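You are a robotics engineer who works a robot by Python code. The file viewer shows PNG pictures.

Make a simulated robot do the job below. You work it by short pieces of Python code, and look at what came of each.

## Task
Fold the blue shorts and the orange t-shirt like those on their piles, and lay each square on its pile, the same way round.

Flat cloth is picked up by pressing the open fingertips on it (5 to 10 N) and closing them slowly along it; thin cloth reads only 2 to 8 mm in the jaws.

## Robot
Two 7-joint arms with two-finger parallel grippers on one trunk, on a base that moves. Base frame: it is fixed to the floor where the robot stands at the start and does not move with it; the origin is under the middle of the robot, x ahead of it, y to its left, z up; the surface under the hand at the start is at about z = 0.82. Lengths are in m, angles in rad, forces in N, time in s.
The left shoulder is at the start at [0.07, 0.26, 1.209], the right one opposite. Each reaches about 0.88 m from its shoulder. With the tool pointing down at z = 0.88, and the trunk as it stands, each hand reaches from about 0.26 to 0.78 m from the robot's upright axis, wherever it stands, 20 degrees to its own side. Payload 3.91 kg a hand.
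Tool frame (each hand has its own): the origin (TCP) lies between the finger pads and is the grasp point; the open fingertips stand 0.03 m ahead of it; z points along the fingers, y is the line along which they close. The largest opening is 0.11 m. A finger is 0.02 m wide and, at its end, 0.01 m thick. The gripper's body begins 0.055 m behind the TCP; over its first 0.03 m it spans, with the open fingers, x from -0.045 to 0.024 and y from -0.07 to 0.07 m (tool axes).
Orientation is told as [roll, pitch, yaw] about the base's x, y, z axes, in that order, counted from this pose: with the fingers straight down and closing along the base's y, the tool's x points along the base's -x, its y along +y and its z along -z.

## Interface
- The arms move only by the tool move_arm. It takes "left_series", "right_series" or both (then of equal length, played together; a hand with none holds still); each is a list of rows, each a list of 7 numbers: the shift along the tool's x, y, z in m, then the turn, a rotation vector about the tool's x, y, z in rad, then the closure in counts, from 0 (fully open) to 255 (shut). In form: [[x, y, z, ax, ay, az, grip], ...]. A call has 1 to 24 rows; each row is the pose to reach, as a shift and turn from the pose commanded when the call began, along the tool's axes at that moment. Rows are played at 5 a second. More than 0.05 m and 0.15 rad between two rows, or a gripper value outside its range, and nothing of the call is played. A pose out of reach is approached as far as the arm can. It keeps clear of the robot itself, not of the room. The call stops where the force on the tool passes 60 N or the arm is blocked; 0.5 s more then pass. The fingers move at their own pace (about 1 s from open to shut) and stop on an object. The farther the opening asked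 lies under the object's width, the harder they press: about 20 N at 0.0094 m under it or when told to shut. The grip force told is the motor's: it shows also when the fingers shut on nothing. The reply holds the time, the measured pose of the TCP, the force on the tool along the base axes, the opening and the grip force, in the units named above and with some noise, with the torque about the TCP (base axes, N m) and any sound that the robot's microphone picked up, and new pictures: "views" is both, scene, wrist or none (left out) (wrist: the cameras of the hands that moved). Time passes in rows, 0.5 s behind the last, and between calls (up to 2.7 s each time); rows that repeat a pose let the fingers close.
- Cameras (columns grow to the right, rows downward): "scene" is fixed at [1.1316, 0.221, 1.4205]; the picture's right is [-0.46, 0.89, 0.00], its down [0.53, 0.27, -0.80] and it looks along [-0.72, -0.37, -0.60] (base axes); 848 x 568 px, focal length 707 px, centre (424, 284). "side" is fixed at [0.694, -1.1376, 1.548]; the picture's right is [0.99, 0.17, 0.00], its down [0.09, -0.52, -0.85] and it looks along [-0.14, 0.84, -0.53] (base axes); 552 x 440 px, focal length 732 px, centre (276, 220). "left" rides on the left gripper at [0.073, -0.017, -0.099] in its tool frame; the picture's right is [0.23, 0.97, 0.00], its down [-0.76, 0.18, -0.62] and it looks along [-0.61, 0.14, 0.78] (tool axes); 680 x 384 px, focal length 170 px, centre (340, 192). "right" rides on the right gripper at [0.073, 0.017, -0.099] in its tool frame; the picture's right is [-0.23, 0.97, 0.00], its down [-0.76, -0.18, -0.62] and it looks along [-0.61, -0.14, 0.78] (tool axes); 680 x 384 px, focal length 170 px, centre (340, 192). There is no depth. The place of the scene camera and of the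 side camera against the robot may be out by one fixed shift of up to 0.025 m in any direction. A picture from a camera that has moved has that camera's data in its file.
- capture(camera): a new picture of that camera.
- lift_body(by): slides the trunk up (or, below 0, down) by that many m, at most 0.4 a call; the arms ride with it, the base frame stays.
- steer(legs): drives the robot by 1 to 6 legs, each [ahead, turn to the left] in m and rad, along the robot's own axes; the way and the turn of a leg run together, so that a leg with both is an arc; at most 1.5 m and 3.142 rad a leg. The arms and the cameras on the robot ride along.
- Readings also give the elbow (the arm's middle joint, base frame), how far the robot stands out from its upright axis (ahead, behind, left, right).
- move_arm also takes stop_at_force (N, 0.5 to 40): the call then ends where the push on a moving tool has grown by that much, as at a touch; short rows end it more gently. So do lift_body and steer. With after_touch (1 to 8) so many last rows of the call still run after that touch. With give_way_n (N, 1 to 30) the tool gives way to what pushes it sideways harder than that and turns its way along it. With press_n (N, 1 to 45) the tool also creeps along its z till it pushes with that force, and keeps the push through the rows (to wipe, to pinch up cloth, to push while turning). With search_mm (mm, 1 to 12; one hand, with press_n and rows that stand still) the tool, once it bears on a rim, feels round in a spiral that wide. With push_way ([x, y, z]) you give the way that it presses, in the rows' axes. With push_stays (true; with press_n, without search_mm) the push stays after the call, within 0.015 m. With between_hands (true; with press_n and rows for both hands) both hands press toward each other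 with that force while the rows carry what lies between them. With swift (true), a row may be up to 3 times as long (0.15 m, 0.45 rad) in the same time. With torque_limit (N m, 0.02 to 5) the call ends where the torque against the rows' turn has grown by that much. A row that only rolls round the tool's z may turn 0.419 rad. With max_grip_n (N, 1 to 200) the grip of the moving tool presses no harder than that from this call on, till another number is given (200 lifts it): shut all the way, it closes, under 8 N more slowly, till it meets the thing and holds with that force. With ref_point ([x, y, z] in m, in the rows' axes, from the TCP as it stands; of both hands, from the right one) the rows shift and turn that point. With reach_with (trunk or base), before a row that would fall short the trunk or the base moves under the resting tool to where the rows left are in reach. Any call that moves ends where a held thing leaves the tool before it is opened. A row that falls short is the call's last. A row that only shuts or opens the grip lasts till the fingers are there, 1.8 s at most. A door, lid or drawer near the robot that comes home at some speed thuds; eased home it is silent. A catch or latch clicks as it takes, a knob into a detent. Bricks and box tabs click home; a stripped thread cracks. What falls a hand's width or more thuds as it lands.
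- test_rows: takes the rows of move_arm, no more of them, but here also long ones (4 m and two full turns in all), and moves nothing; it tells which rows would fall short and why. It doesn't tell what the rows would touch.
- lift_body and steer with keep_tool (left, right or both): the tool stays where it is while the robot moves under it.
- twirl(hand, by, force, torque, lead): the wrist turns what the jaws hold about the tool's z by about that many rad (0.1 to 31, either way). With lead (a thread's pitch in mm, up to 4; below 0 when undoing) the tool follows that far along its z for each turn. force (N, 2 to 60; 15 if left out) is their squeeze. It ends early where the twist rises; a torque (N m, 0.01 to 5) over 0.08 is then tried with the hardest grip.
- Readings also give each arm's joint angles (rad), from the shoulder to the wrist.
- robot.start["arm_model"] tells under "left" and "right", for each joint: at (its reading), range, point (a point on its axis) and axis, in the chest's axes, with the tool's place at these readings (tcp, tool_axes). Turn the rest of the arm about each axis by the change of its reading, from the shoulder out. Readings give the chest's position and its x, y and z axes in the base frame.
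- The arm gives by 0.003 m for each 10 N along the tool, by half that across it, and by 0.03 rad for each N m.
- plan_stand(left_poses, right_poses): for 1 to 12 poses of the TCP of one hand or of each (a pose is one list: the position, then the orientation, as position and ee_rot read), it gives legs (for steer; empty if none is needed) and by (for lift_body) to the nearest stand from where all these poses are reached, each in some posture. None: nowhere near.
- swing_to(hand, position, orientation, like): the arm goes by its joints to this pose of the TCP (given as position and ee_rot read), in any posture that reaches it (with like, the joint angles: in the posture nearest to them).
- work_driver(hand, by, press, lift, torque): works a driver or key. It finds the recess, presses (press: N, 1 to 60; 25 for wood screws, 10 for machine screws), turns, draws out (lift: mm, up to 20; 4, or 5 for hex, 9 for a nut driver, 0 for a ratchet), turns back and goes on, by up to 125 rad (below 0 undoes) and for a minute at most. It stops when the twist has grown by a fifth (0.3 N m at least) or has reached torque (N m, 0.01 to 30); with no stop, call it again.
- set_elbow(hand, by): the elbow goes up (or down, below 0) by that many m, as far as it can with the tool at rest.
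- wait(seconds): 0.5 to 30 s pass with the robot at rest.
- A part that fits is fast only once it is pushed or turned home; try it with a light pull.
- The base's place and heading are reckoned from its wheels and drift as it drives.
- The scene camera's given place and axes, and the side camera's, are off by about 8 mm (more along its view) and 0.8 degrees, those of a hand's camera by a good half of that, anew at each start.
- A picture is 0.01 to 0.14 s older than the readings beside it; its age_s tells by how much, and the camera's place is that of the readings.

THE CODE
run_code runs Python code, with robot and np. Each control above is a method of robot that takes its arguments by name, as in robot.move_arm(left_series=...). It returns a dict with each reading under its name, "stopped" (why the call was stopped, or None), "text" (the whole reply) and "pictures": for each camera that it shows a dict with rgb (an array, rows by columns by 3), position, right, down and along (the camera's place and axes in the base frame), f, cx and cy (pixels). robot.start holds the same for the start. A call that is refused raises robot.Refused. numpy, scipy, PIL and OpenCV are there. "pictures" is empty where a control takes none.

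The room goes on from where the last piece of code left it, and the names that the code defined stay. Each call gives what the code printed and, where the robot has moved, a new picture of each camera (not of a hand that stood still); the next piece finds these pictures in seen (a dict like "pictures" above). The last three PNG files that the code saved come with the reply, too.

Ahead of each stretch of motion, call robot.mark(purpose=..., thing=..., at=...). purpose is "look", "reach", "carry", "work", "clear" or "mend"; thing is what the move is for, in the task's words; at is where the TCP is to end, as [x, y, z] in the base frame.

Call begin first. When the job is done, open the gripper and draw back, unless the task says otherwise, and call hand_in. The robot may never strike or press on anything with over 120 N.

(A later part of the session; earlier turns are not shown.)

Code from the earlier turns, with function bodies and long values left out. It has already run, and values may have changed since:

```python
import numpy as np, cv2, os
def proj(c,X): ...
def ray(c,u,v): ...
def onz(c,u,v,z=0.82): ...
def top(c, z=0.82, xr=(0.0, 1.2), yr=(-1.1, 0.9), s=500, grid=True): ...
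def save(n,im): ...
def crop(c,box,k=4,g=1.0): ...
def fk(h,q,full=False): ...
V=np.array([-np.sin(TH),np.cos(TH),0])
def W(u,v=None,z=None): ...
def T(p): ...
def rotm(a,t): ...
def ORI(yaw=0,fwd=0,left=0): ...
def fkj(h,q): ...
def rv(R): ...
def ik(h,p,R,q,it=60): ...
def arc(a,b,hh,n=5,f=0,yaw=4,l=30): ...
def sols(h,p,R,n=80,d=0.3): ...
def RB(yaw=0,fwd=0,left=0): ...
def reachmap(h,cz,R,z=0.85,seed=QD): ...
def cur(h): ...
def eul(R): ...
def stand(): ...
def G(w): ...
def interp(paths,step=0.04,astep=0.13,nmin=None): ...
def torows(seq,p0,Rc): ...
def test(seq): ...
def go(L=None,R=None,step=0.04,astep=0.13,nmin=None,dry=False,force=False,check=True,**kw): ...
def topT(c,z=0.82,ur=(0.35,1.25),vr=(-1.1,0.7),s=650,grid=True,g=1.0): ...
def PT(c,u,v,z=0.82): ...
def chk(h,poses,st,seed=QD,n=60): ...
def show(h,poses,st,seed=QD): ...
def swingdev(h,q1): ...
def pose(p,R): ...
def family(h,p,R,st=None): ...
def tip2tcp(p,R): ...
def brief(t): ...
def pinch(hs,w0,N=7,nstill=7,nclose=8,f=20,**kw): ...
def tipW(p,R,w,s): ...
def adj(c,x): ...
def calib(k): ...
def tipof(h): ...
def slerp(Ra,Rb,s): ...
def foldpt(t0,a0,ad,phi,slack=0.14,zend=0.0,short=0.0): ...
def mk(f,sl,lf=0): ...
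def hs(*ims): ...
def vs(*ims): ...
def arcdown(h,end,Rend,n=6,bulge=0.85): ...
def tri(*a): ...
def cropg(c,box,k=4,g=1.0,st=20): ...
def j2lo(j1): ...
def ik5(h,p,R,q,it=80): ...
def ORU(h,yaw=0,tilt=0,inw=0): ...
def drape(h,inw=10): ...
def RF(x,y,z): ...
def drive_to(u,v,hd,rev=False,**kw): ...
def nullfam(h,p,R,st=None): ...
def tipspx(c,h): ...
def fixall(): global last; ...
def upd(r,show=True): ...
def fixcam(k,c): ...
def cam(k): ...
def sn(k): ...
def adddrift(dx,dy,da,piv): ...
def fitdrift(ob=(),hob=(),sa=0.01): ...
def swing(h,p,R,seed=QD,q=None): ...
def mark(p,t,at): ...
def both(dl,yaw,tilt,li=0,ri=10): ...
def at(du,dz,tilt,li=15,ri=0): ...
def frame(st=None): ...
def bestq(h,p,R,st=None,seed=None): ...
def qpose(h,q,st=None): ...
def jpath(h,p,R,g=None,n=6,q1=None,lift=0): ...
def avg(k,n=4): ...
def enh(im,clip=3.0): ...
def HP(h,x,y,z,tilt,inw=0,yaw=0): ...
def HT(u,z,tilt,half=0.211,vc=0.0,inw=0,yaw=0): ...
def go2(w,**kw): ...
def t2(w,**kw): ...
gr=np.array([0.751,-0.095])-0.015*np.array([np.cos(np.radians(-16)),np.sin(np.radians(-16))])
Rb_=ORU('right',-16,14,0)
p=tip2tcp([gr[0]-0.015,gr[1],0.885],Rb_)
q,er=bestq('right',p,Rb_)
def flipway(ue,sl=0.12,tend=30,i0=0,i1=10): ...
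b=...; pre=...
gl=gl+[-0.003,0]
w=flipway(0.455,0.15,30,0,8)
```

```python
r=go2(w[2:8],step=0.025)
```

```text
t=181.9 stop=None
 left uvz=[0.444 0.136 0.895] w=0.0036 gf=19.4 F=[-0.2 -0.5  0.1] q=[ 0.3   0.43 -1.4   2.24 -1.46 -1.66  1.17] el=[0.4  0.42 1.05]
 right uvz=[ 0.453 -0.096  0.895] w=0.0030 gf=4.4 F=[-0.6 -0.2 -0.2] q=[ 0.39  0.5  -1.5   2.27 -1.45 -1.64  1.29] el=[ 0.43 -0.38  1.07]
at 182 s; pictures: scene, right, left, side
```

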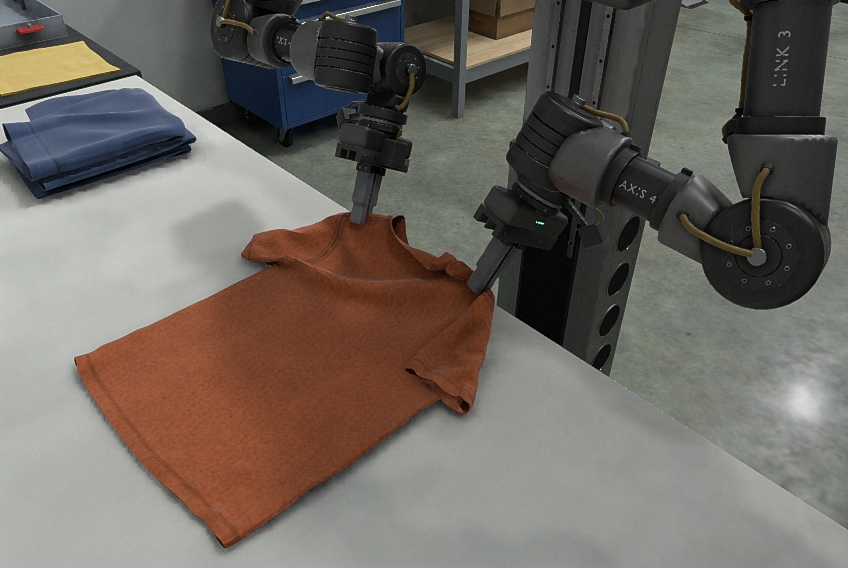

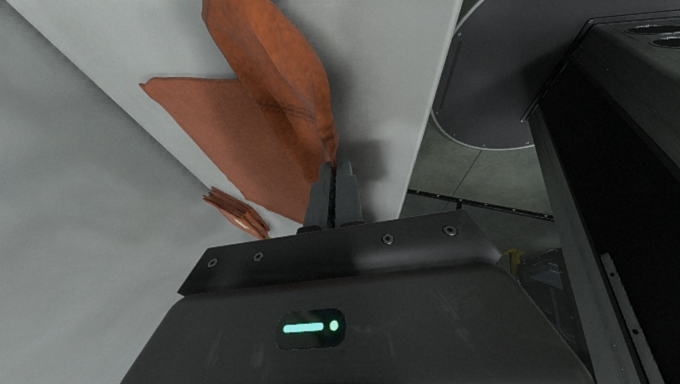

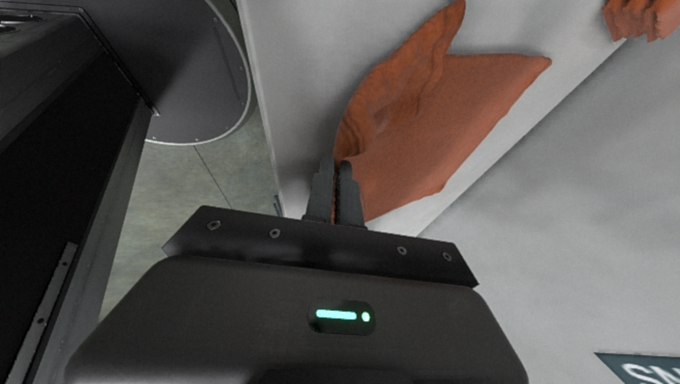

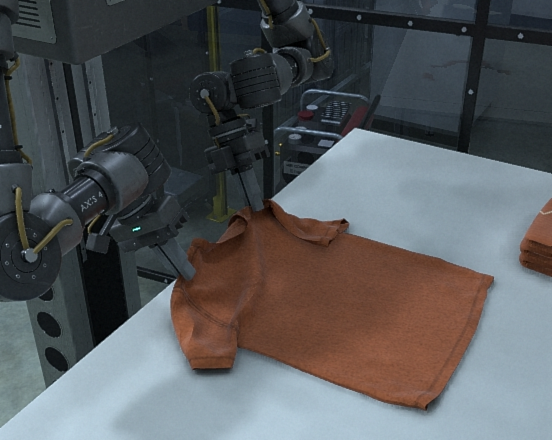

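```python
e=[(x[0]+[-0.004,0,0],x[1]) for x in w[-1]]
r=go2([e],step=0.015)
mark('clear','orange t-shirt',e[0][0]+[0,0.05,0.1])
o=[[(x[0]+[-0.003,0,0.004],x[1],G(0.035)) for x in e],[(x[0]+[-0.02,0,0.035],x[1],G(0.04)) for x in e],[(x[0]+[0.02,s*0.08,0.11],x[1],G(0.04)) for x,s in zip(e,(1,-1))]]
r=go2(o,step=[0.02,0.02,0.04],nmin=[3,1,1])
S_,D_=avg('scene',2),avg('side',2)
save('a.png',hs(topT(S_,z=0.826,ur=(0.38,0.96),vr=(-0.3,0.33),s=1000,g=1.4),topT(D_,z=0.826,ur=(0.38,0.96),vr=(-0.3,0.33),s=1000,g=1.3)))
```

```text
t=183.7 stop=None
 left uvz=[0.431 0.137 0.861] w=0.0036 gf=20.2 F=[-0.2 -0.3  0.1] q=[ 0.61  0.3  -1.95  2.11 -1.45 -1.65  1.65] el=[0.49 0.38 1.08]
 right uvz=[ 0.441 -0.097  0.86 ] w=0.0030 gf=4.0 F=[-0.6  0.1  0.2] q=[ 0.66  0.34 -2.03  2.13 -1.45 -1.66  1.76] el=[ 0.51 -0.32  1.09]
8 rows; left hand would fall short: row 8 (row 8: joint 4 at its end (1 is at the shoulder); short by 0.026 m and 0.0 rad; the last pose is in reach with the trunk moved by -0.55 m; with reach_with the robot looks for a place from which the rows are in reach)
right hand would fall short: row 8 (row 8: joint 3, 4 at its end (1 is at the shoulder); short by 0.026 m and 0.0 rad; the last pose is in reach with the trunk moved by -0.55 m; with reach_with the robot looks for a place from which the rows are in reach)
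at 184 s; pictures: scene, right, left, side, a.png
```

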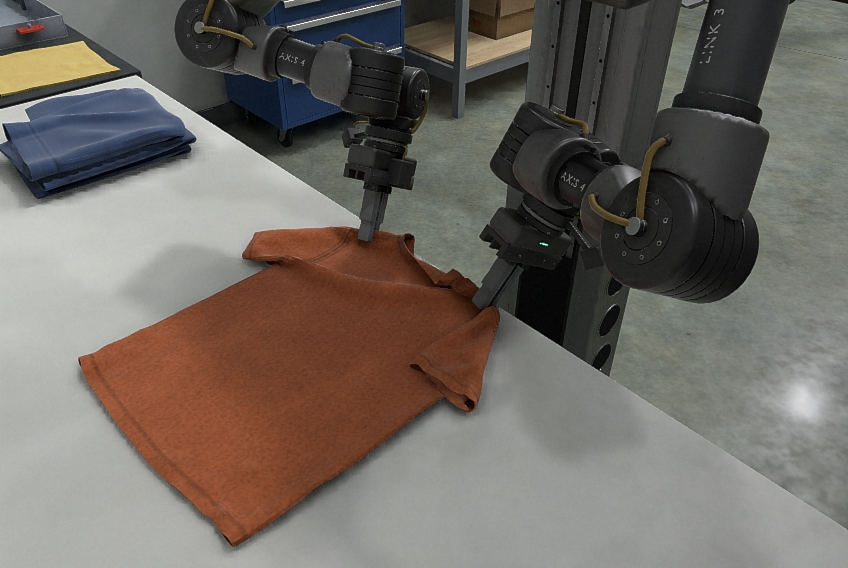

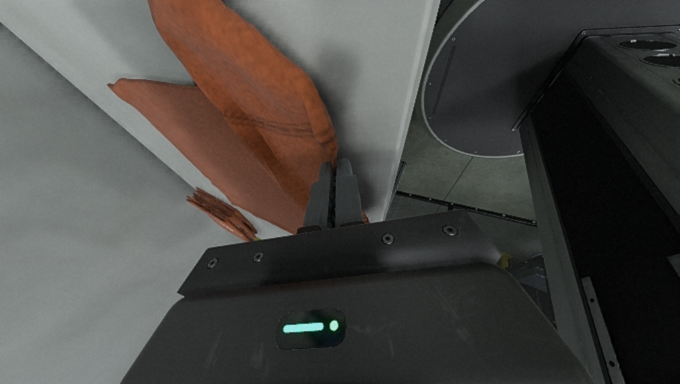

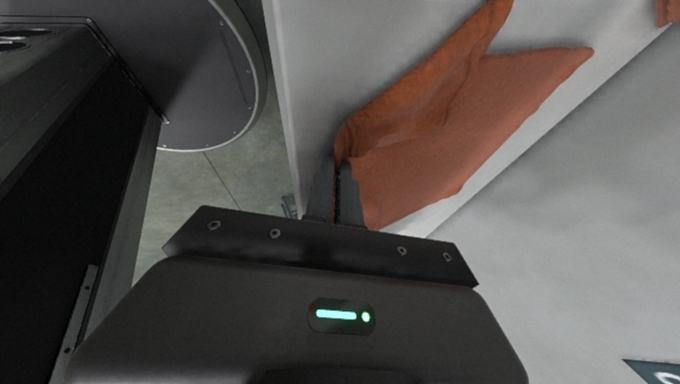

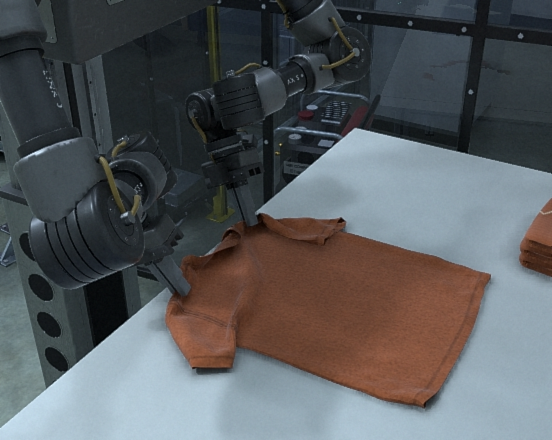

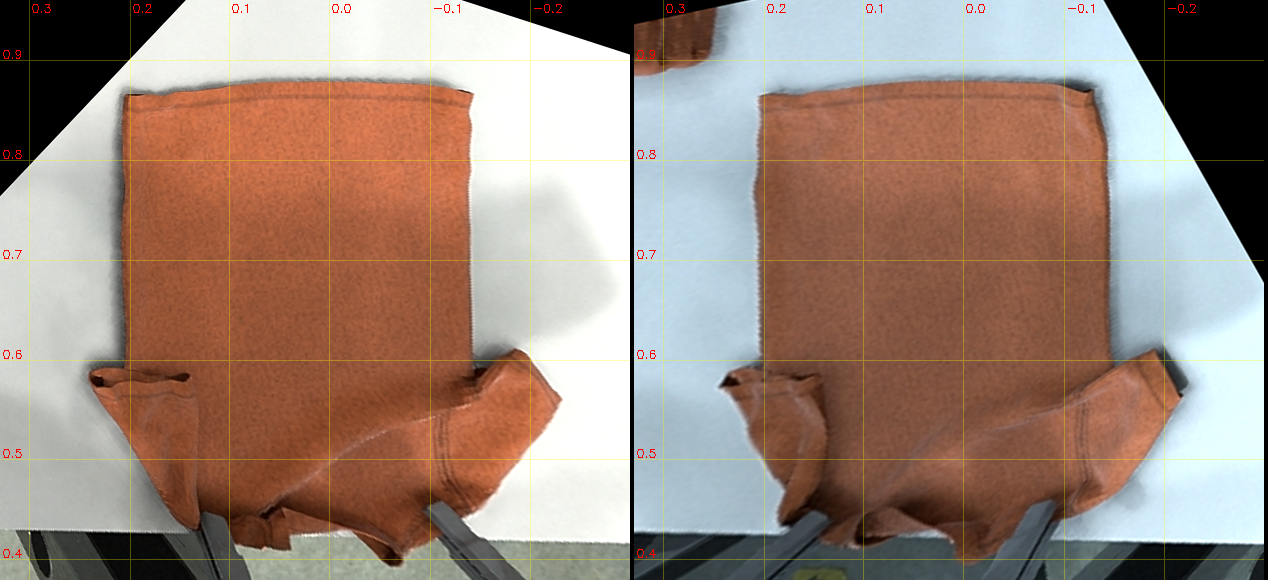

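```python
e=[(cur('left')[0]+[0.001,0.002,0],cur('left')[1]),(cur('right')[0]+[-0.021,0.003,0],cur('right')[1])]
o=[[(x[0]+[-0.002,0,0.003],x[1],G(0.035)) for x in e],[(x[0]+[-0.01,0,0.04],x[1],G(0.04)) for x in e],[(tip2tcp([0.53,0.032+s*0.2,0.92],ORU(h,0,20,0)),ORU(h,0,20,0),G(0.04)) for h,s in (('left',1),('right',-1))]]
print(t2([e]+o))
mark('work','orange t-shirt',e[1][0])
r=go(R=[e[1]],step=0.01)
```

```text
ok
t=184.9 stop=None
 left uvz=[0.431 0.136 0.861] w=0.0036 gf=19.8 F=[-0.4 -0.   0.1] q=[ 0.61  0.3  -1.95  2.11 -1.45 -1.65  1.66] el=[0.49 0.38 1.08]
 right uvz=[ 0.421 -0.094  0.86 ] w=0.0030 gf=4.0 F=[ 0.3 -0.2 -0.2] q=[ 0.64  0.34 -2.06  2.14 -1.3  -1.7   1.64] el=[ 0.5  -0.32  1.09]
at 185 s; pictures: scene, right, side
```

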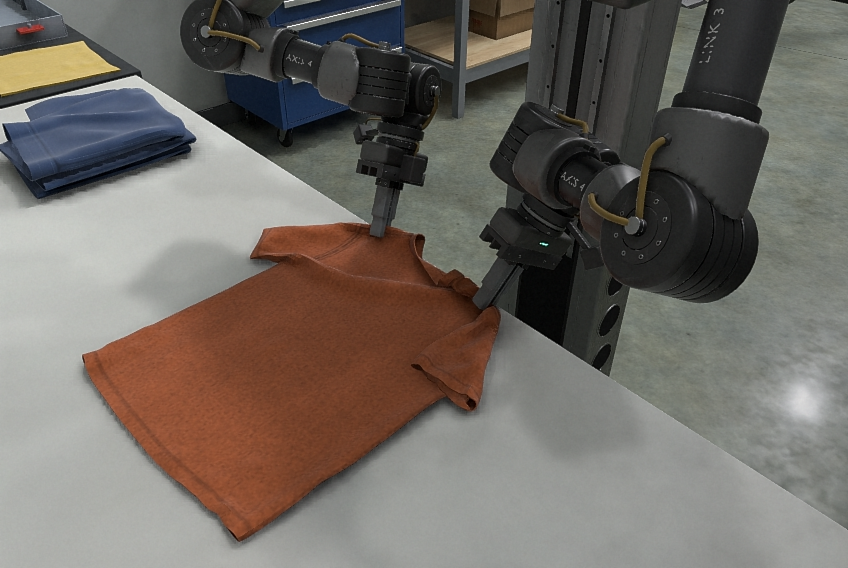

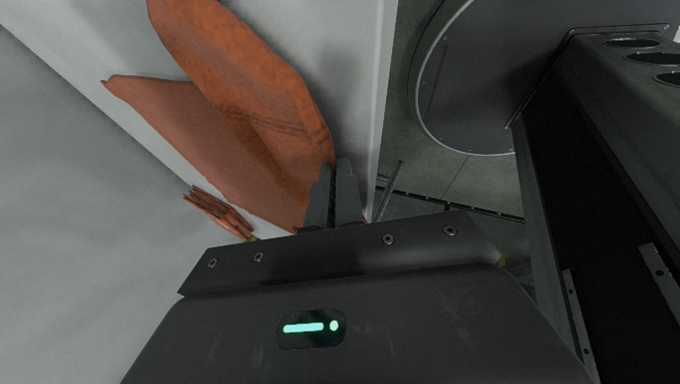

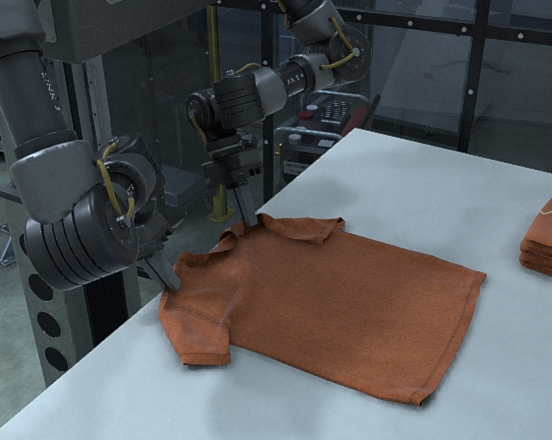

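```python
mark('clear','orange t-shirt',o[-1][0][0])
r=go2(o,step=[0.02,0.02,0.04],nmin=[3,1,1])
S_,D_=avg('scene',2),avg('side',2)
save('a.png',hs(topT(S_,z=0.826,ur=(0.38,0.96),vr=(-0.3,0.33),s=1000,g=1.4),topT(D_,z=0.826,ur=(0.38,0.96),vr=(-0.3,0.33),s=1000,g=1.3)))
```

```text
t=187.7 stop=None
 left uvz=[0.519 0.233 0.948] w=0.0396 gf=0.2 F=[-0.6 -0.2  0.1] q=[ 0.16  0.7  -1.22  2.39  0.47 -1.68 -0.75] el=[0.34 0.51 1.09]
 right uvz=[ 0.519 -0.168  0.948] w=0.0399 gf=0.1 F=[-0.5 -0.6 -0.1] q=[ 0.27  0.75 -1.38  2.41  0.51 -1.66 -0.64] el=[ 0.38 -0.46  1.1 ]
at 188 s; pictures: scene, right, left, side, a.png
```

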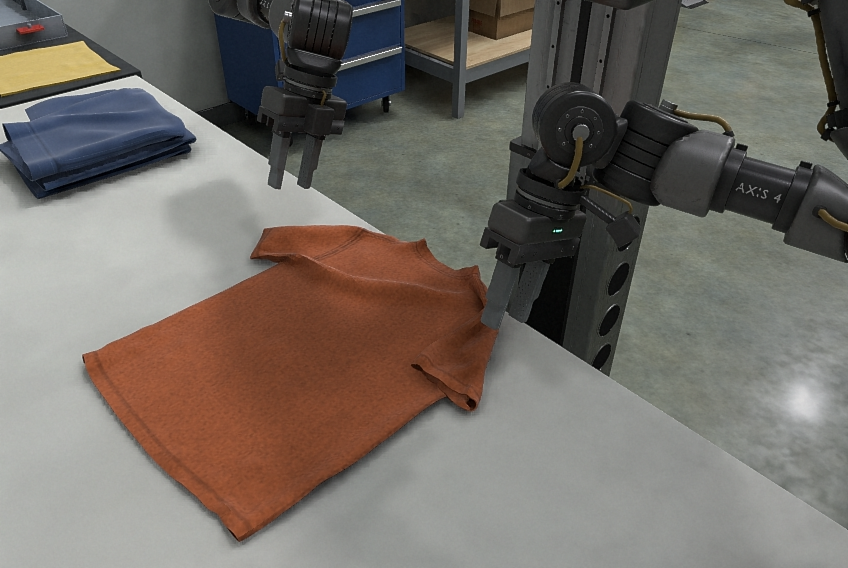

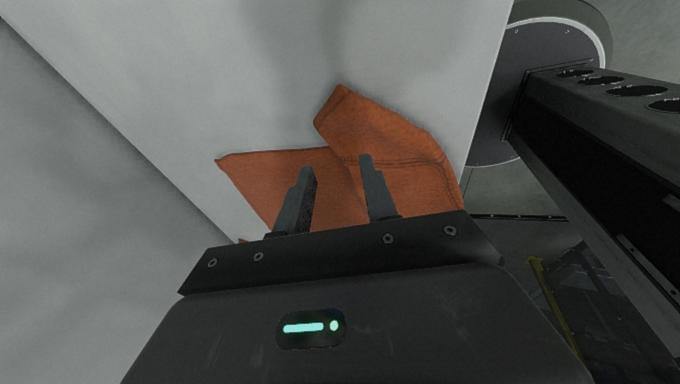

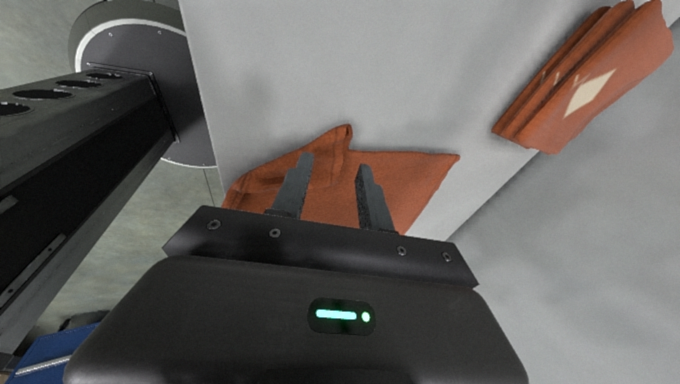

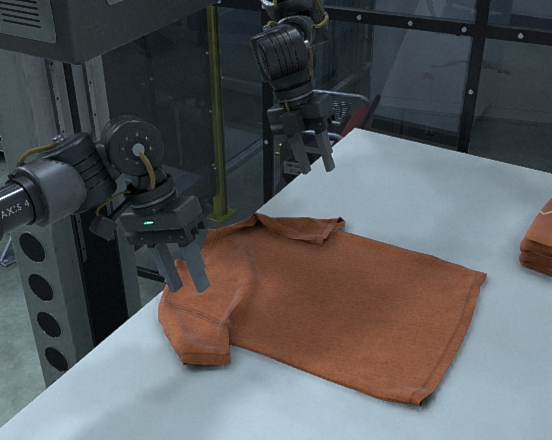

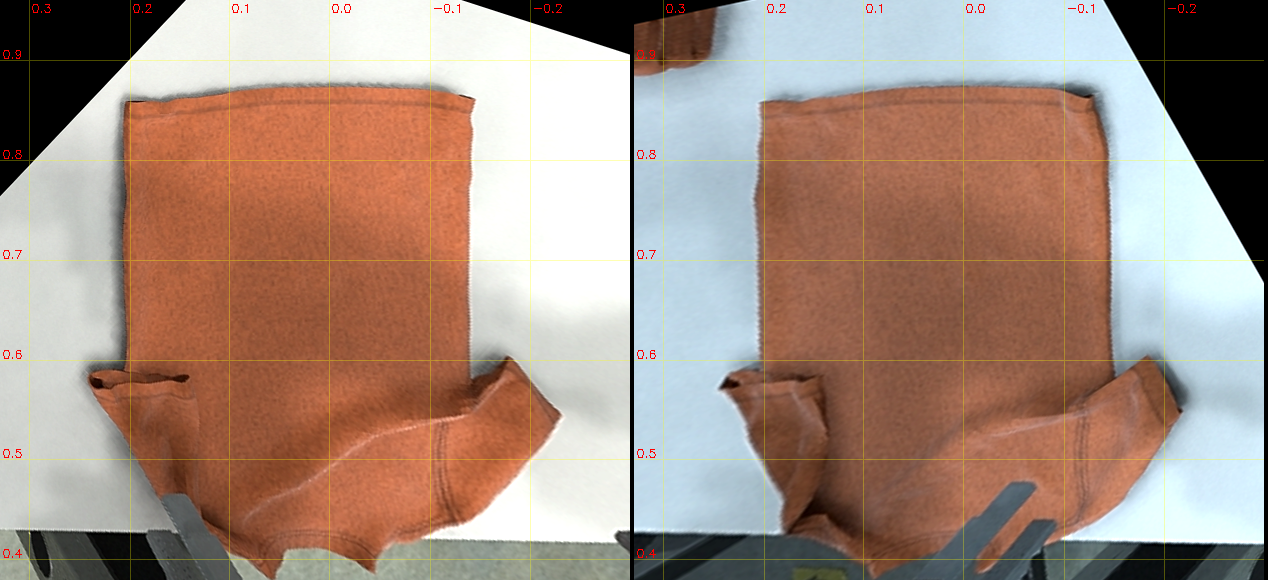

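```python
mark('reach','orange t-shirt',[0.84,-0.13,0.86])
r=upd(robot.steer(legs=[[0,np.radians(-15)]]));print(np.round(stand(),3))
def sidefold(far0,far1,Rf0,Rf1,n0,n1,Rn0,Rn1,hf,hn,phis=(25,50,75,100,125,150,168,180)):
    F=[];N=[]
    for phi in phis:
        s=phi/180;a=np.radians(phi)
        for p0,p1,Ra,Rb,hh,out in ((far0,far1,Rf0,Rf1,hf,F),(n0,n1,Rn0,Rn1,hn,N)):
            k=0.75*(1-np.cos(a))/2+0.25*s;p=np.array(p0)*(1-k)+np.array(p1)*k+[0,0,hh*np.sin(a)];R=slerp(Ra,Rb,s);out.append((tip2tcp(p,R),R))
    return F,N
f0=[0.838,-0.129,0.826];f1=[0.838,-0.021,0.836];ng=[0.554,-0.204,0.826];n0=[0.516,-0.212,0.835];n1=[0.512,0.068,0.836]
for Rf0,Rf1,Rn0,Rn1 in ((ORI(0,20),ORI(0,20,-10),ORI(41,12),ORI(-25,10,10)),(ORI(-8,22),ORI(0,20,-10),ORI(41,12),ORI(-15,15,15)),(ORI(-8,22),ORI(0,20,-15),ORI(41,12),ORI(0,15,20))):
    F,N=sidefold(f0,f1,Rf0,Rf1,n0,n1,ORI(33,14),Rn1,0.04,0.10)
    Lp=jpath('left',tip2tcp(np.array(f0)+[0,0,0.04],Rf0),Rf0,G(0.032));Rp=jpath('right',tip2tcp(np.array(ng)+[0,0,0.04],Rn0),Rn0,G(0.034))
    b=brief(test(interp({'left':Lp+[(tip2tcp(f0,Rf0),),(None,)]+F,'right':Rp+[(tip2tcp(ng,Rn0),),(tip2tcp(n0,ORI(33,14)),ORI(33,14))]+N})));print(b)
    if b=='ok': break
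print(np.round([x[0] for x in Lp],2),np.round([x[0] for x in Rp],2))
```

```text
t=189.5 stop=None
 left uvz=[0.562 0.147 0.948] w=0.0396 gf=0.0 F=[-0.4  0.2 -0.2] q=[ 0.17  0.7  -1.22  2.39  0.46 -1.68 -0.74] el=[0.47 0.47 1.09]
 right uvz=[ 0.457 -0.239  0.948] w=0.0399 gf=0.0 F=[-0.2  0.   0. ] q=[ 0.27  0.75 -1.38  2.41  0.51 -1.66 -0.63] el=[ 0.25 -0.49  1.1 ]
[  0.221   0.031 -14.378   1.388]
left q [ 0.69 -0.19 -0.72  0.87 -0.11 -1.31  1.08] err 0.000
right q [-0.07  0.02 -0.39  2.    0.54 -1.77 -1.1 ] err 0.000
right : row 17, 18, 19, 20, 21, 22, 23 (row 17: the arm would meet the robot's body; short by 0.039 m and 0.105 rad
left q [ 0.65 -0.16 -0.72  0.95 -0.09 -1.28  0.92] err 0.000
right q [-0.07  0.02 -0.39  2.    0.54 -1.77 -1.1 ] err 0.000
right : row 17, 18, 19, 20 (row 17: the arm would meet the robot's body; short by 0.017 m and 0.035 rad
left q [ 0.65 -0.16 -0.72  0.95 -0.09 -1.28  0.92] err 0.000
right q [-0.07  0.02 -0.39  2.    0.54 -1.77 -1.1 ] err 0.000
right : row 17, 18, 19, 20, 21, 22, 23, 24 (row 17: the arm would meet the robot's body; short by 0.017 m and 0.035 rad
[[ 0.64  0.1   0.93]
 [ 0.7   0.06  0.91]
 [ 0.76  0.02  0.9 ]
 [ 0.8  -0.03  0.9 ]
 [ 0.83 -0.07  0.9 ]
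 [ 0.83 -0.13  0.89]] [[ 0.49 -0.22  0.95]
 [ 0.53 -0.21  0.95]
 [ 0.55 -0.21  0.95]
 [ 0.56 -0.21  0.94]
 [ 0.56 -0.21  0.92]
 [ 0.55 -0.21  0.9 ]]
at 190 s; pictures: scene, right, left, side
```

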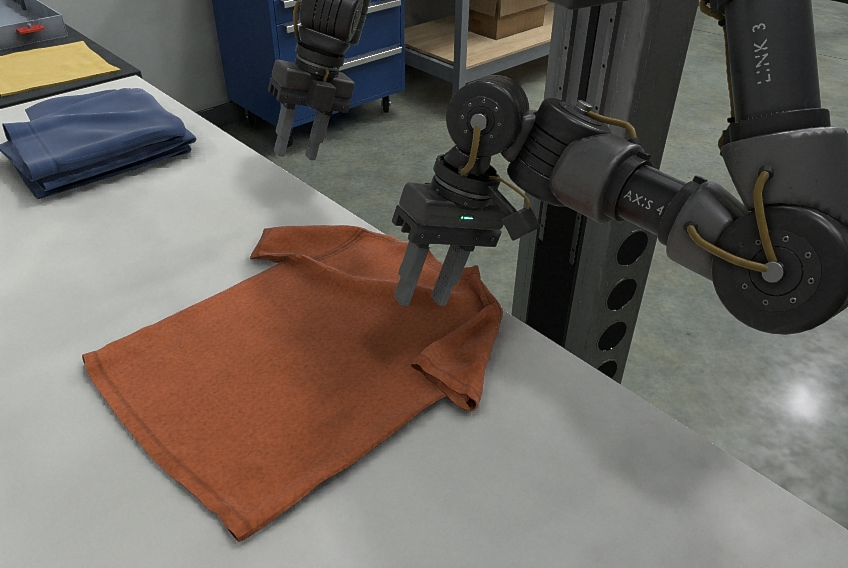

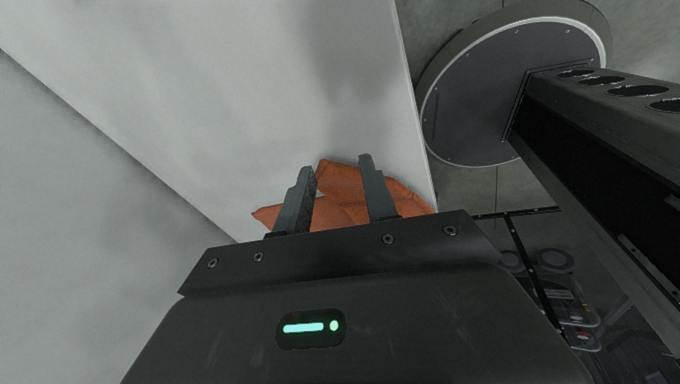

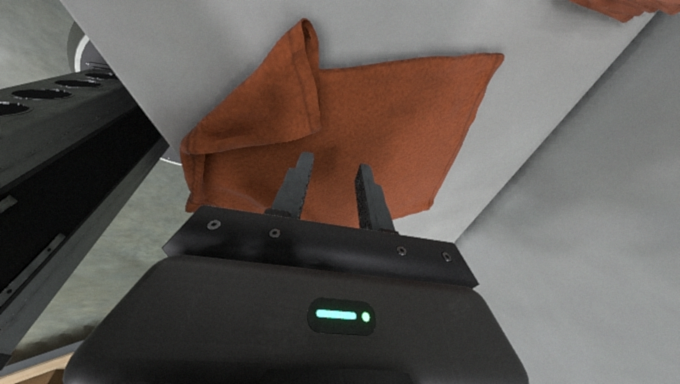

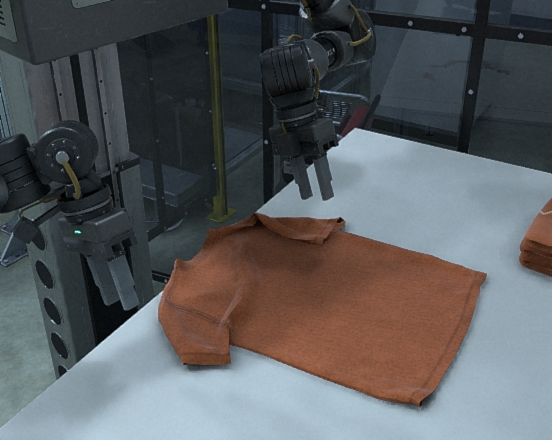

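```python
def sidefold(far0,far1,Rf0,Rf1,n0,n1,Rn0,Rn1,hf,hn,mid=0,phis=(25,50,75,100,125,150,168,180)):
    F=[];N=[]
    for phi in phis:
        s=phi/180;a=np.radians(phi)
        for p0,p1,Ra,Rb,hh,out,m in ((far0,far1,Rf0,Rf1,hf,F,0),(n0,n1,Rn0,Rn1,hn,N,mid)):
            k=0.75*(1-np.cos(a))/2+0.25*s;p=np.array(p0)*(1-k)+np.array(p1)*k+[0,0,hh*np.sin(a)]
            R=rotm(V,-np.radians(m*np.sin(a)))@slerp(Ra,Rb,s);out.append((tip2tcp(p,R),R))
    return F,N
Rf0,Rf1,Rn0=ORI(-5,21),ORI(0,20,-10),ORI(41,12)
Lp=jpath('left',tip2tcp(np.array(f0)+[0,0,0.04],Rf0),Rf0,G(0.032));Rp=jpath('right',tip2tcp(np.array(ng)+[0,0,0.04],Rn0),Rn0,G(0.034))
for Rn1,mid,hn in ((ORI(-25,15,5),15,0.09),(ORI(-20,20,10),15,0.09),(ORI(-20,20,10),20,0.08),(ORI(-10,22,10),15,0.08)):
    F,N=sidefold(f0,f1,Rf0,Rf1,n0,n1,ORI(33,14),Rn1,0.04,hn,mid)
    b=brief(test(interp({'left':Lp+[(tip2tcp(f0,Rf0),),(None,)]+F,'right':Rp+[(tip2tcp(ng,Rn0),),(tip2tcp(n0,ORI(33,14)),ORI(33,14))]+N})));print(mid,hn,b)
    if b=='ok': break
if b=='ok':
    r=go(L=Lp,R=Rp,step=0.045,astep=0.14)
    A,B=cam('left'),cam('right')
    save('a.png',hs(topT(A,z=0.825,ur=(0.76,0.92),vr=(-0.2,-0.04),s=3000,g=1.3),topT(B,z=0.825,ur=(0.48,0.64),vr=(-0.28,-0.12),s=3000,g=1.7)))
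```

```text
left q [ 0.67 -0.18 -0.72  0.91 -0.1  -1.3   0.98] err 0.000
right q [-0.07  0.02 -0.39  2.    0.54 -1.77 -1.1 ] err 0.000
15 0.09 ok
t=194.1 stop=None
 left uvz=[ 0.828 -0.128  0.894] w=0.0336 gf=0.1 F=[-0.7 -0.1  0.1] q=[ 0.63 -0.23 -0.66  0.9   0.21 -1.29  0.65] el=[0.55 0.11 1.11]
 right uvz=[ 0.549 -0.207  0.895] w=0.0339 gf=0.0 F=[ 0.1 -0.4  0.3] q=[ 0.07  0.18 -0.72  1.96  1.14 -1.83 -1.34] el=[ 0.26 -0.3   1.01]
at 194 s; pictures: scene, right, left, side, a.png
```

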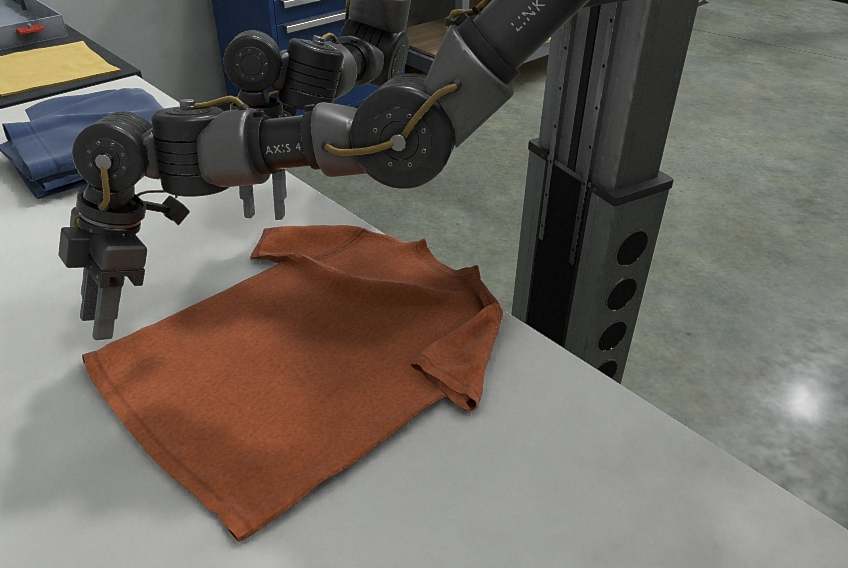

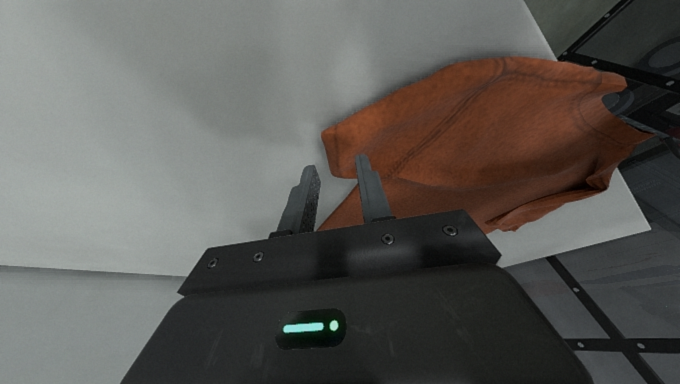

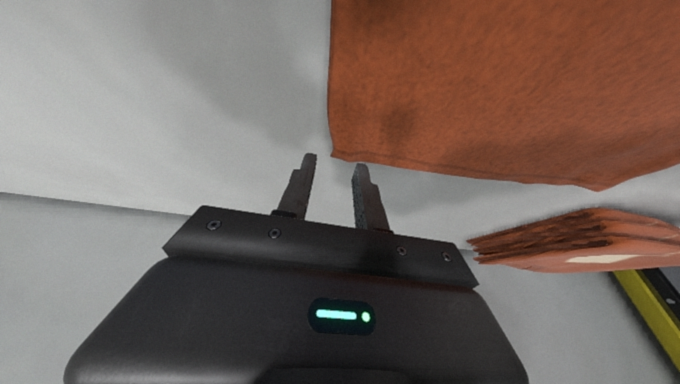

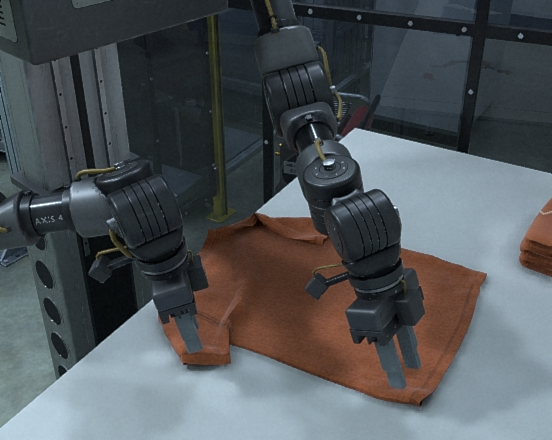

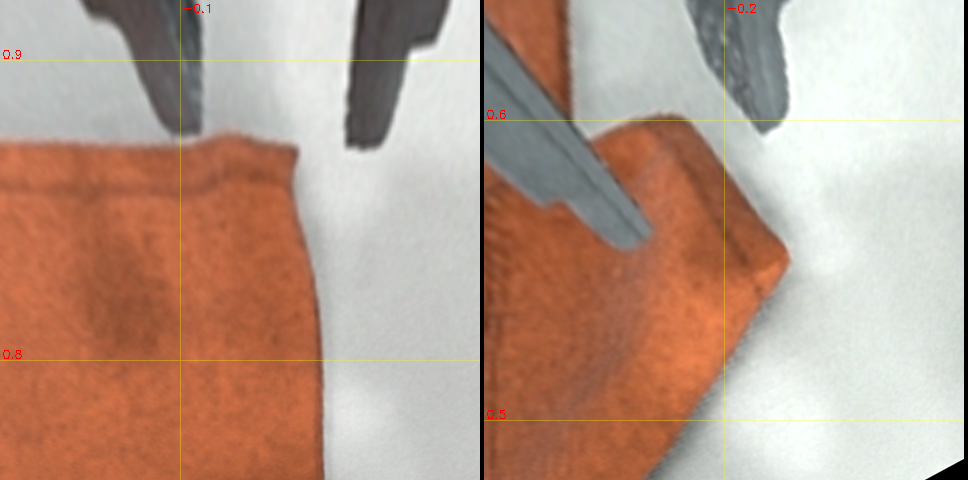

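```python
f0=[0.841,-0.130,0.826];ng=[0.557,-0.202,0.826]
r=go(L=[(tip2tcp(np.array(f0)+[0,0,0.008],Rf0),Rf0)],R=[(tip2tcp(np.array(ng)+[0,0,0.007],Rn0),Rn0)],step=0.015)
mark('work','orange t-shirt',tip2tcp(f0,Rf0))
r=pinch(['left','right'],0.034,N=5,nstill=5,nclose=3,f=16)
mark('work','orange t-shirt',tip2tcp(n0,ORI(33,14)))
r=go(R=[(tip2tcp(np.array(ng)+[-0.005,-0.003,0.01],Rn0),Rn0),(tip2tcp([0.515,-0.213,0.838],ORI(30,14)),ORI(30,14))],step=0.012)
```

```text
t=195.2 stop=None
 left uvz=[ 0.83  -0.129  0.862] w=0.0336 gf=0.0 F=[-0.8  0.1 -0.1] q=[ 0.65 -0.26 -0.64  0.74  0.19 -1.16  0.67] el=[0.55 0.09 1.12]
 right uvz=[ 0.553 -0.207  0.863] w=0.0339 gf=0.1 F=[-0.3 -0.4 -0.2] q=[ 0.01  0.05 -0.57  1.84  1.17 -1.71 -1.55] el=[ 0.25 -0.25  1.01]
t=206.2 stop=None
 left uvz=[ 0.831 -0.128  0.854] w=0.0036 gf=5.0 F=[-0.5  0.3  3.8] q=[ 0.66 -0.27 -0.63  0.68  0.18 -1.11  0.67] el=[0.56 0.09 1.12]
 right uvz=[ 0.552 -0.207  0.855] w=0.0033 gf=8.9 F=[-1.4  0.4  5.9] q=[-0.01  0.01 -0.52  1.82  1.16 -1.68 -1.59] el=[ 0.25 -0.23  1.01]
  left_mean force: [-0.21, 0.62, 4.35]
  right_mean force: [-0.55, 0.16, 4.43]
t=207.5 stop=None
 left uvz=[ 0.831 -0.129  0.853] w=0.0036 gf=5.2 F=[-0.3  0.1  4.6] q=[ 0.66 -0.27 -0.63  0.68  0.18 -1.11  0.67] el=[0.56 0.09 1.12]
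 right uvz=[ 0.509 -0.217  0.866] w=0.0033 gf=8.4 F=[-0.1 -0.1  0.1] q=[-0.13  0.09 -0.55  1.99  1.18 -1.64 -1.39] el=[ 0.2  -0.25  1.01]
at 208 s; pictures: scene, right, left, side
```

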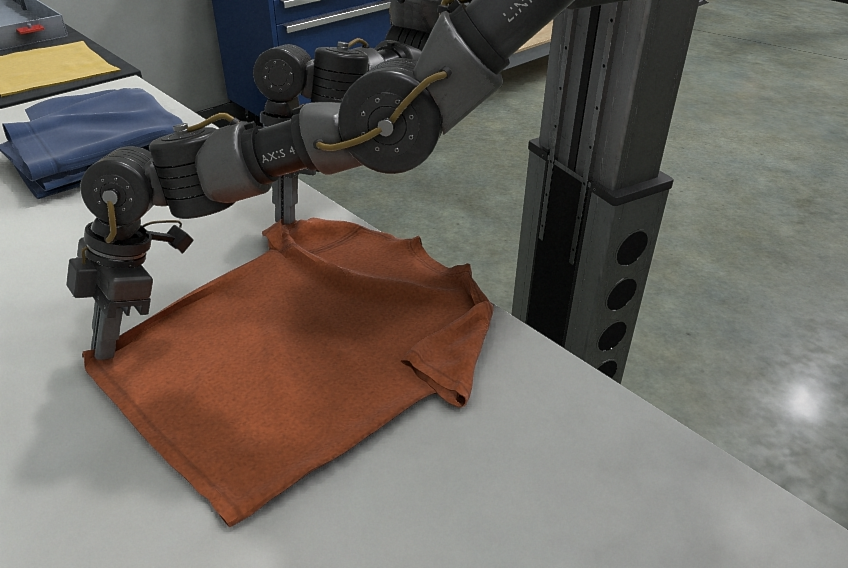

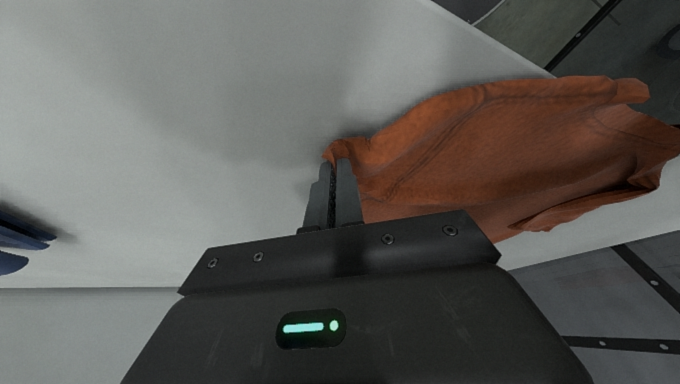

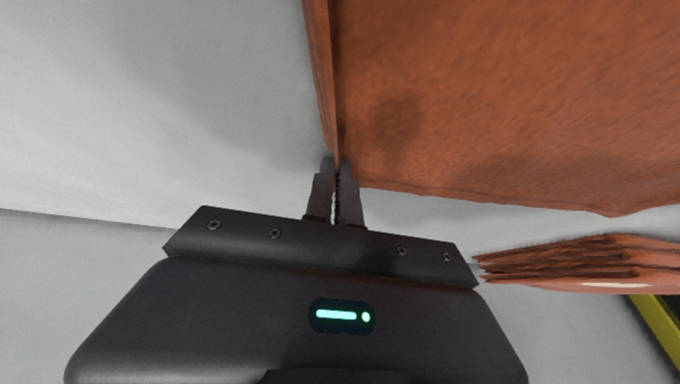

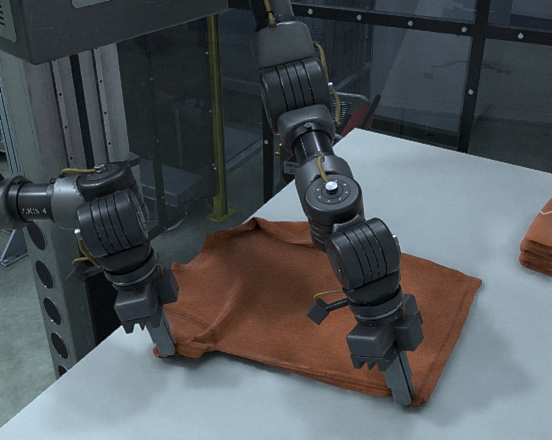

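```python
S_,D_=avg('scene',2),avg('side',2)
save('a.png',hs(topT(S_,z=0.826,ur=(0.35,0.96),vr=(-0.3,0.3),s=1000,g=1.4),topT(D_,z=0.826,ur=(0.35,0.96),vr=(-0.3,0.3),s=1000,g=1.3)))
save('b.png',enh(cropg(S_,(240,200,510,420),4,1.5),1.5))
print(tipspx(S_,'left'),tipspx(S_,'right'))
```

```text
[[105.6, 357.0], [101.7, 351.0]] [[290.9, 220.9], [282.9, 219.6]]
at 208 s; pictures: a.png, b.png
```

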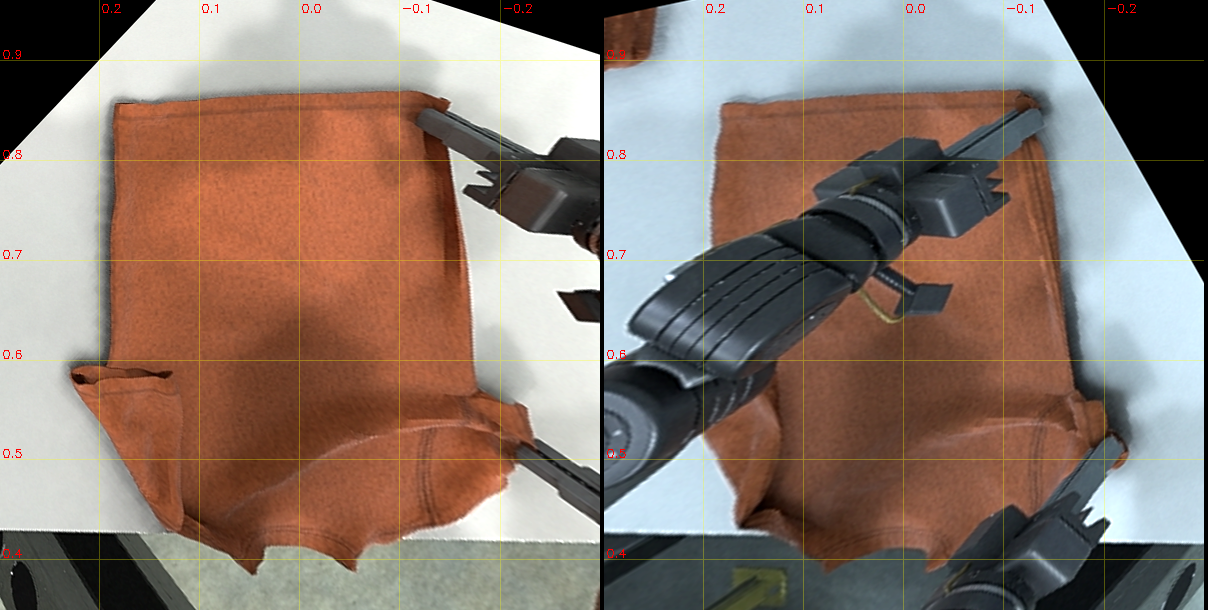

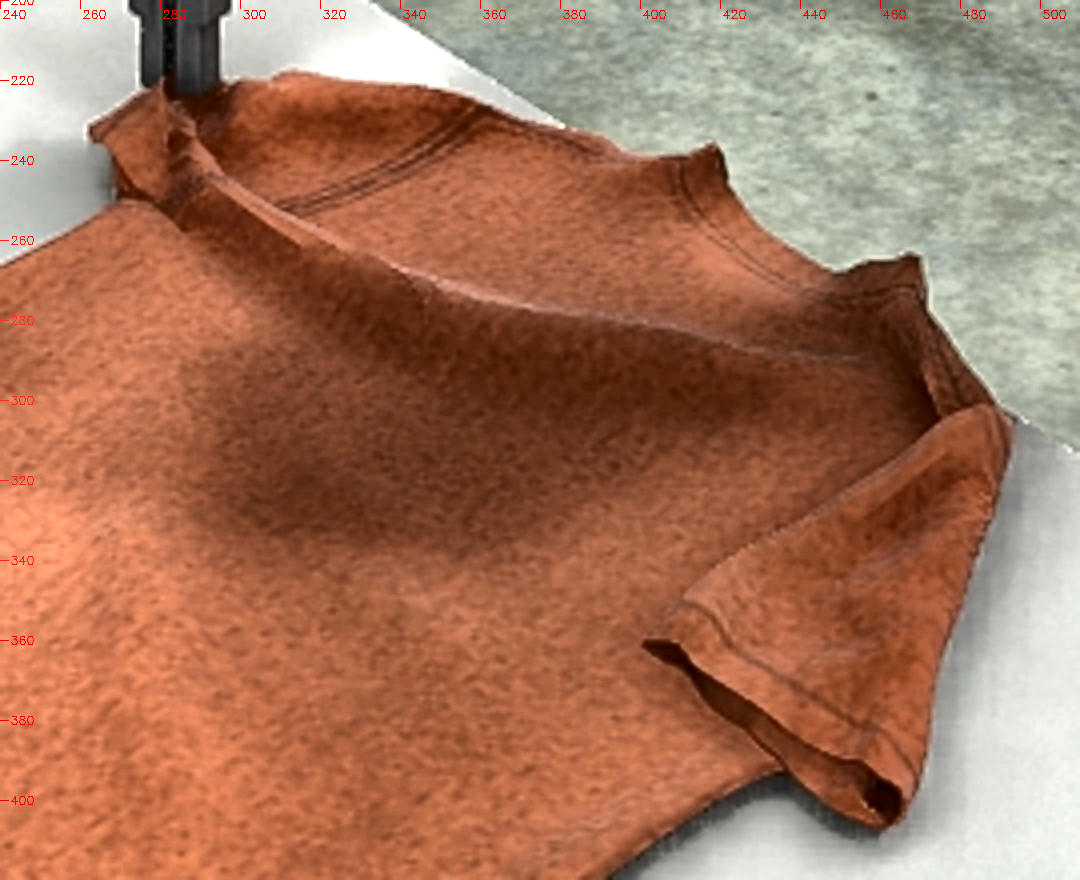

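```python
f0=tipof('left');n0=tipof('right')
f1=[0.841,-0.048,0.836];n1=[0.525,0.045,0.84]
F,N=sidefold(f0,f1,cur('left')[1],ORI(0,20,-10),n0,n1,cur('right')[1],ORI(-28,15,3),0.04,0.095,15)
mark('work','orange t-shirt',N[-1][0])
r=go(L=F,R=N,step=0.022)
S_,D_=avg('scene',2),avg('side',2)
save('a.png',hs(topT(S_,z=0.83,ur=(0.35,0.96),vr=(-0.3,0.3),s=1000,g=1.4),topT(D_,z=0.83,ur=(0.35,0.96),vr=(-0.3,0.3),s=1000,g=1.3)))
```

```text
t=212.1 stop=None
 left uvz=[ 0.83  -0.043  0.861] w=0.0033 gf=4.4 F=[-0.2  0.   0.8] q=[ 0.41 -0.13 -0.36  1.17  0.1  -1.22  0.56] el=[0.51 0.16 1.06]
 right uvz=[0.518 0.048 0.867] w=0.0033 gf=8.1 F=[0.  0.  0.1] q=[ 0.32 -0.05 -1.5   1.64  0.35 -1.71  1.4 ] el=[ 0.35 -0.22  1.03]
at 212 s; pictures: scene, right, left, side, a.png
```

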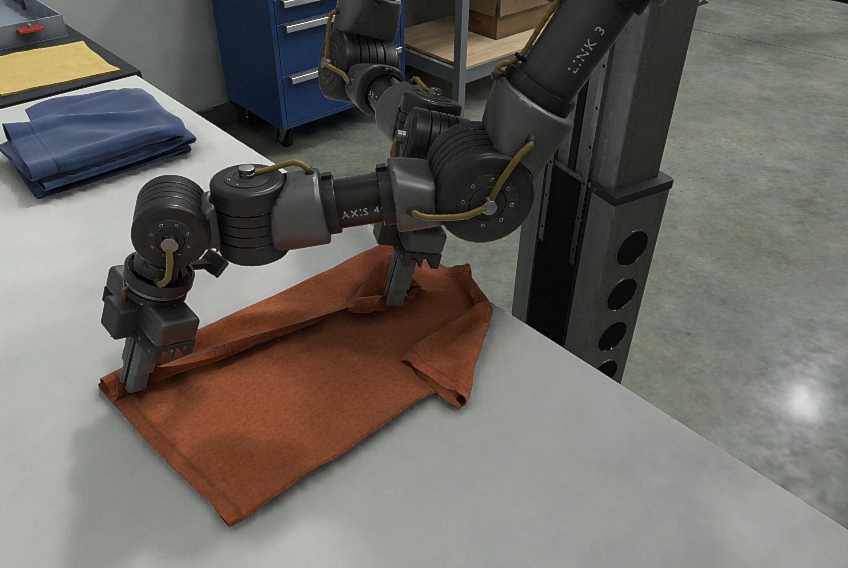

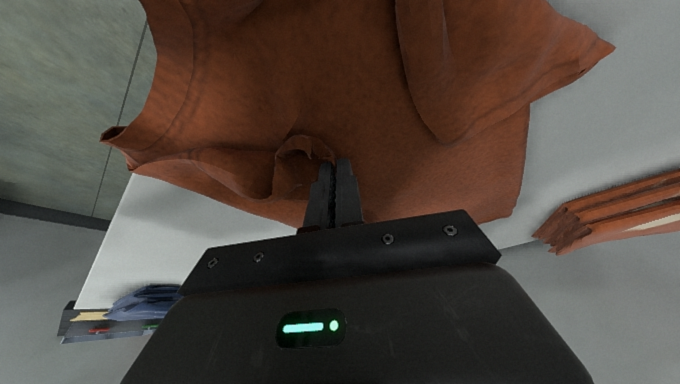

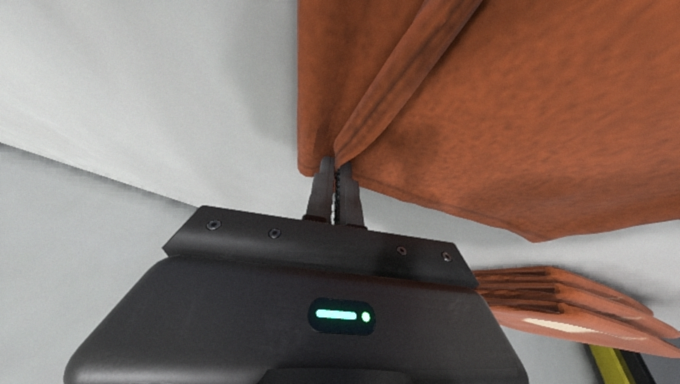

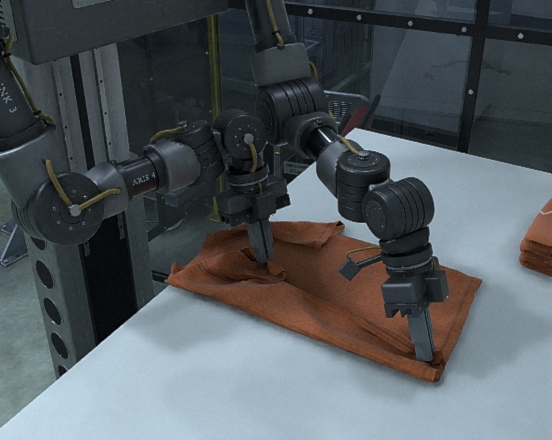

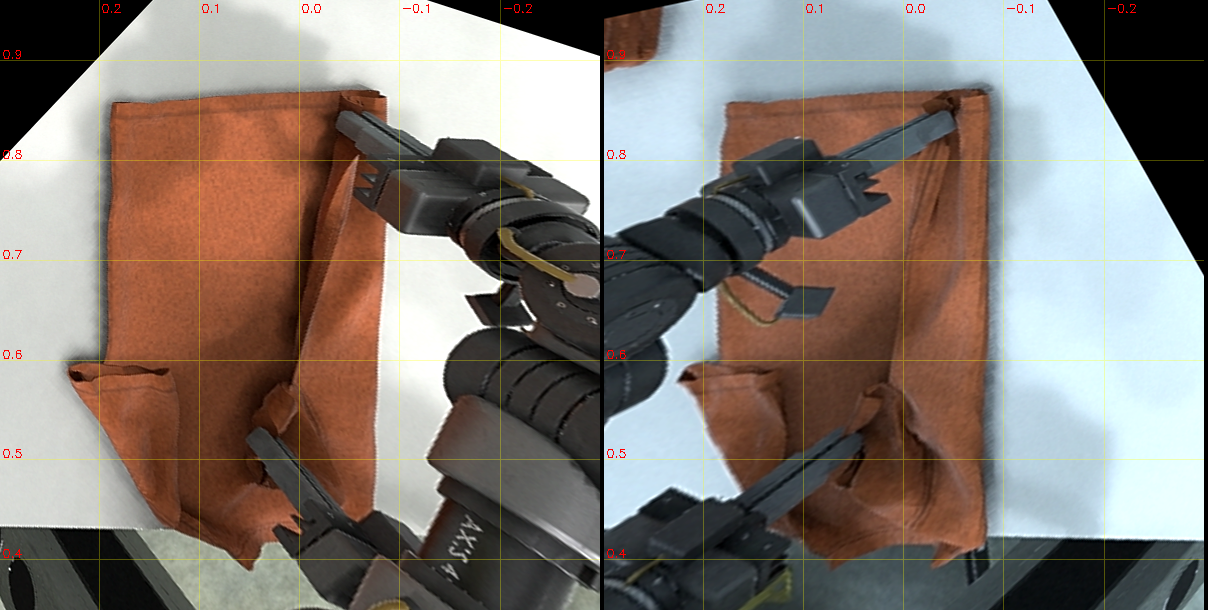

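```python
pl,Ra=cur('left');pr,Rb_=cur('right');yl=T(Ra[:,1]);yr=T(Rb_[:,1]);yl[2]=0;yr[2]=0
Lp=[(pl+0.014*yl+[0,0,0.002],None,G(0.03)),(pl+0.04*yl+[0,0,0.002],),(pl+[0,0.07,0.07],ORI(0,22))]
Rp=[(pr+0.014*yr+[0,0,0.002],None,G(0.03)),(pr+0.04*yr+[0,0,0.0],),(pr+[0.02,0.02,0.06],ORI(-10,25,5))]
mark('clear','orange t-shirt',Lp[-1][0])
r=go(L=Lp,R=Rp,step=[0.02,0.012,0.035],nmin=[3,1,1])
```

```text
9 rows; right hand would fall short: row 5, 6 (row 5: the arm would meet the robot's body; short by 0.009 m and 0.0 rad; the last pose is in reach with the trunk moved by -0.6 m; with reach_with the robot looks for a place from which the rows are in reach)
at 212 s; pictures: scene, side
```

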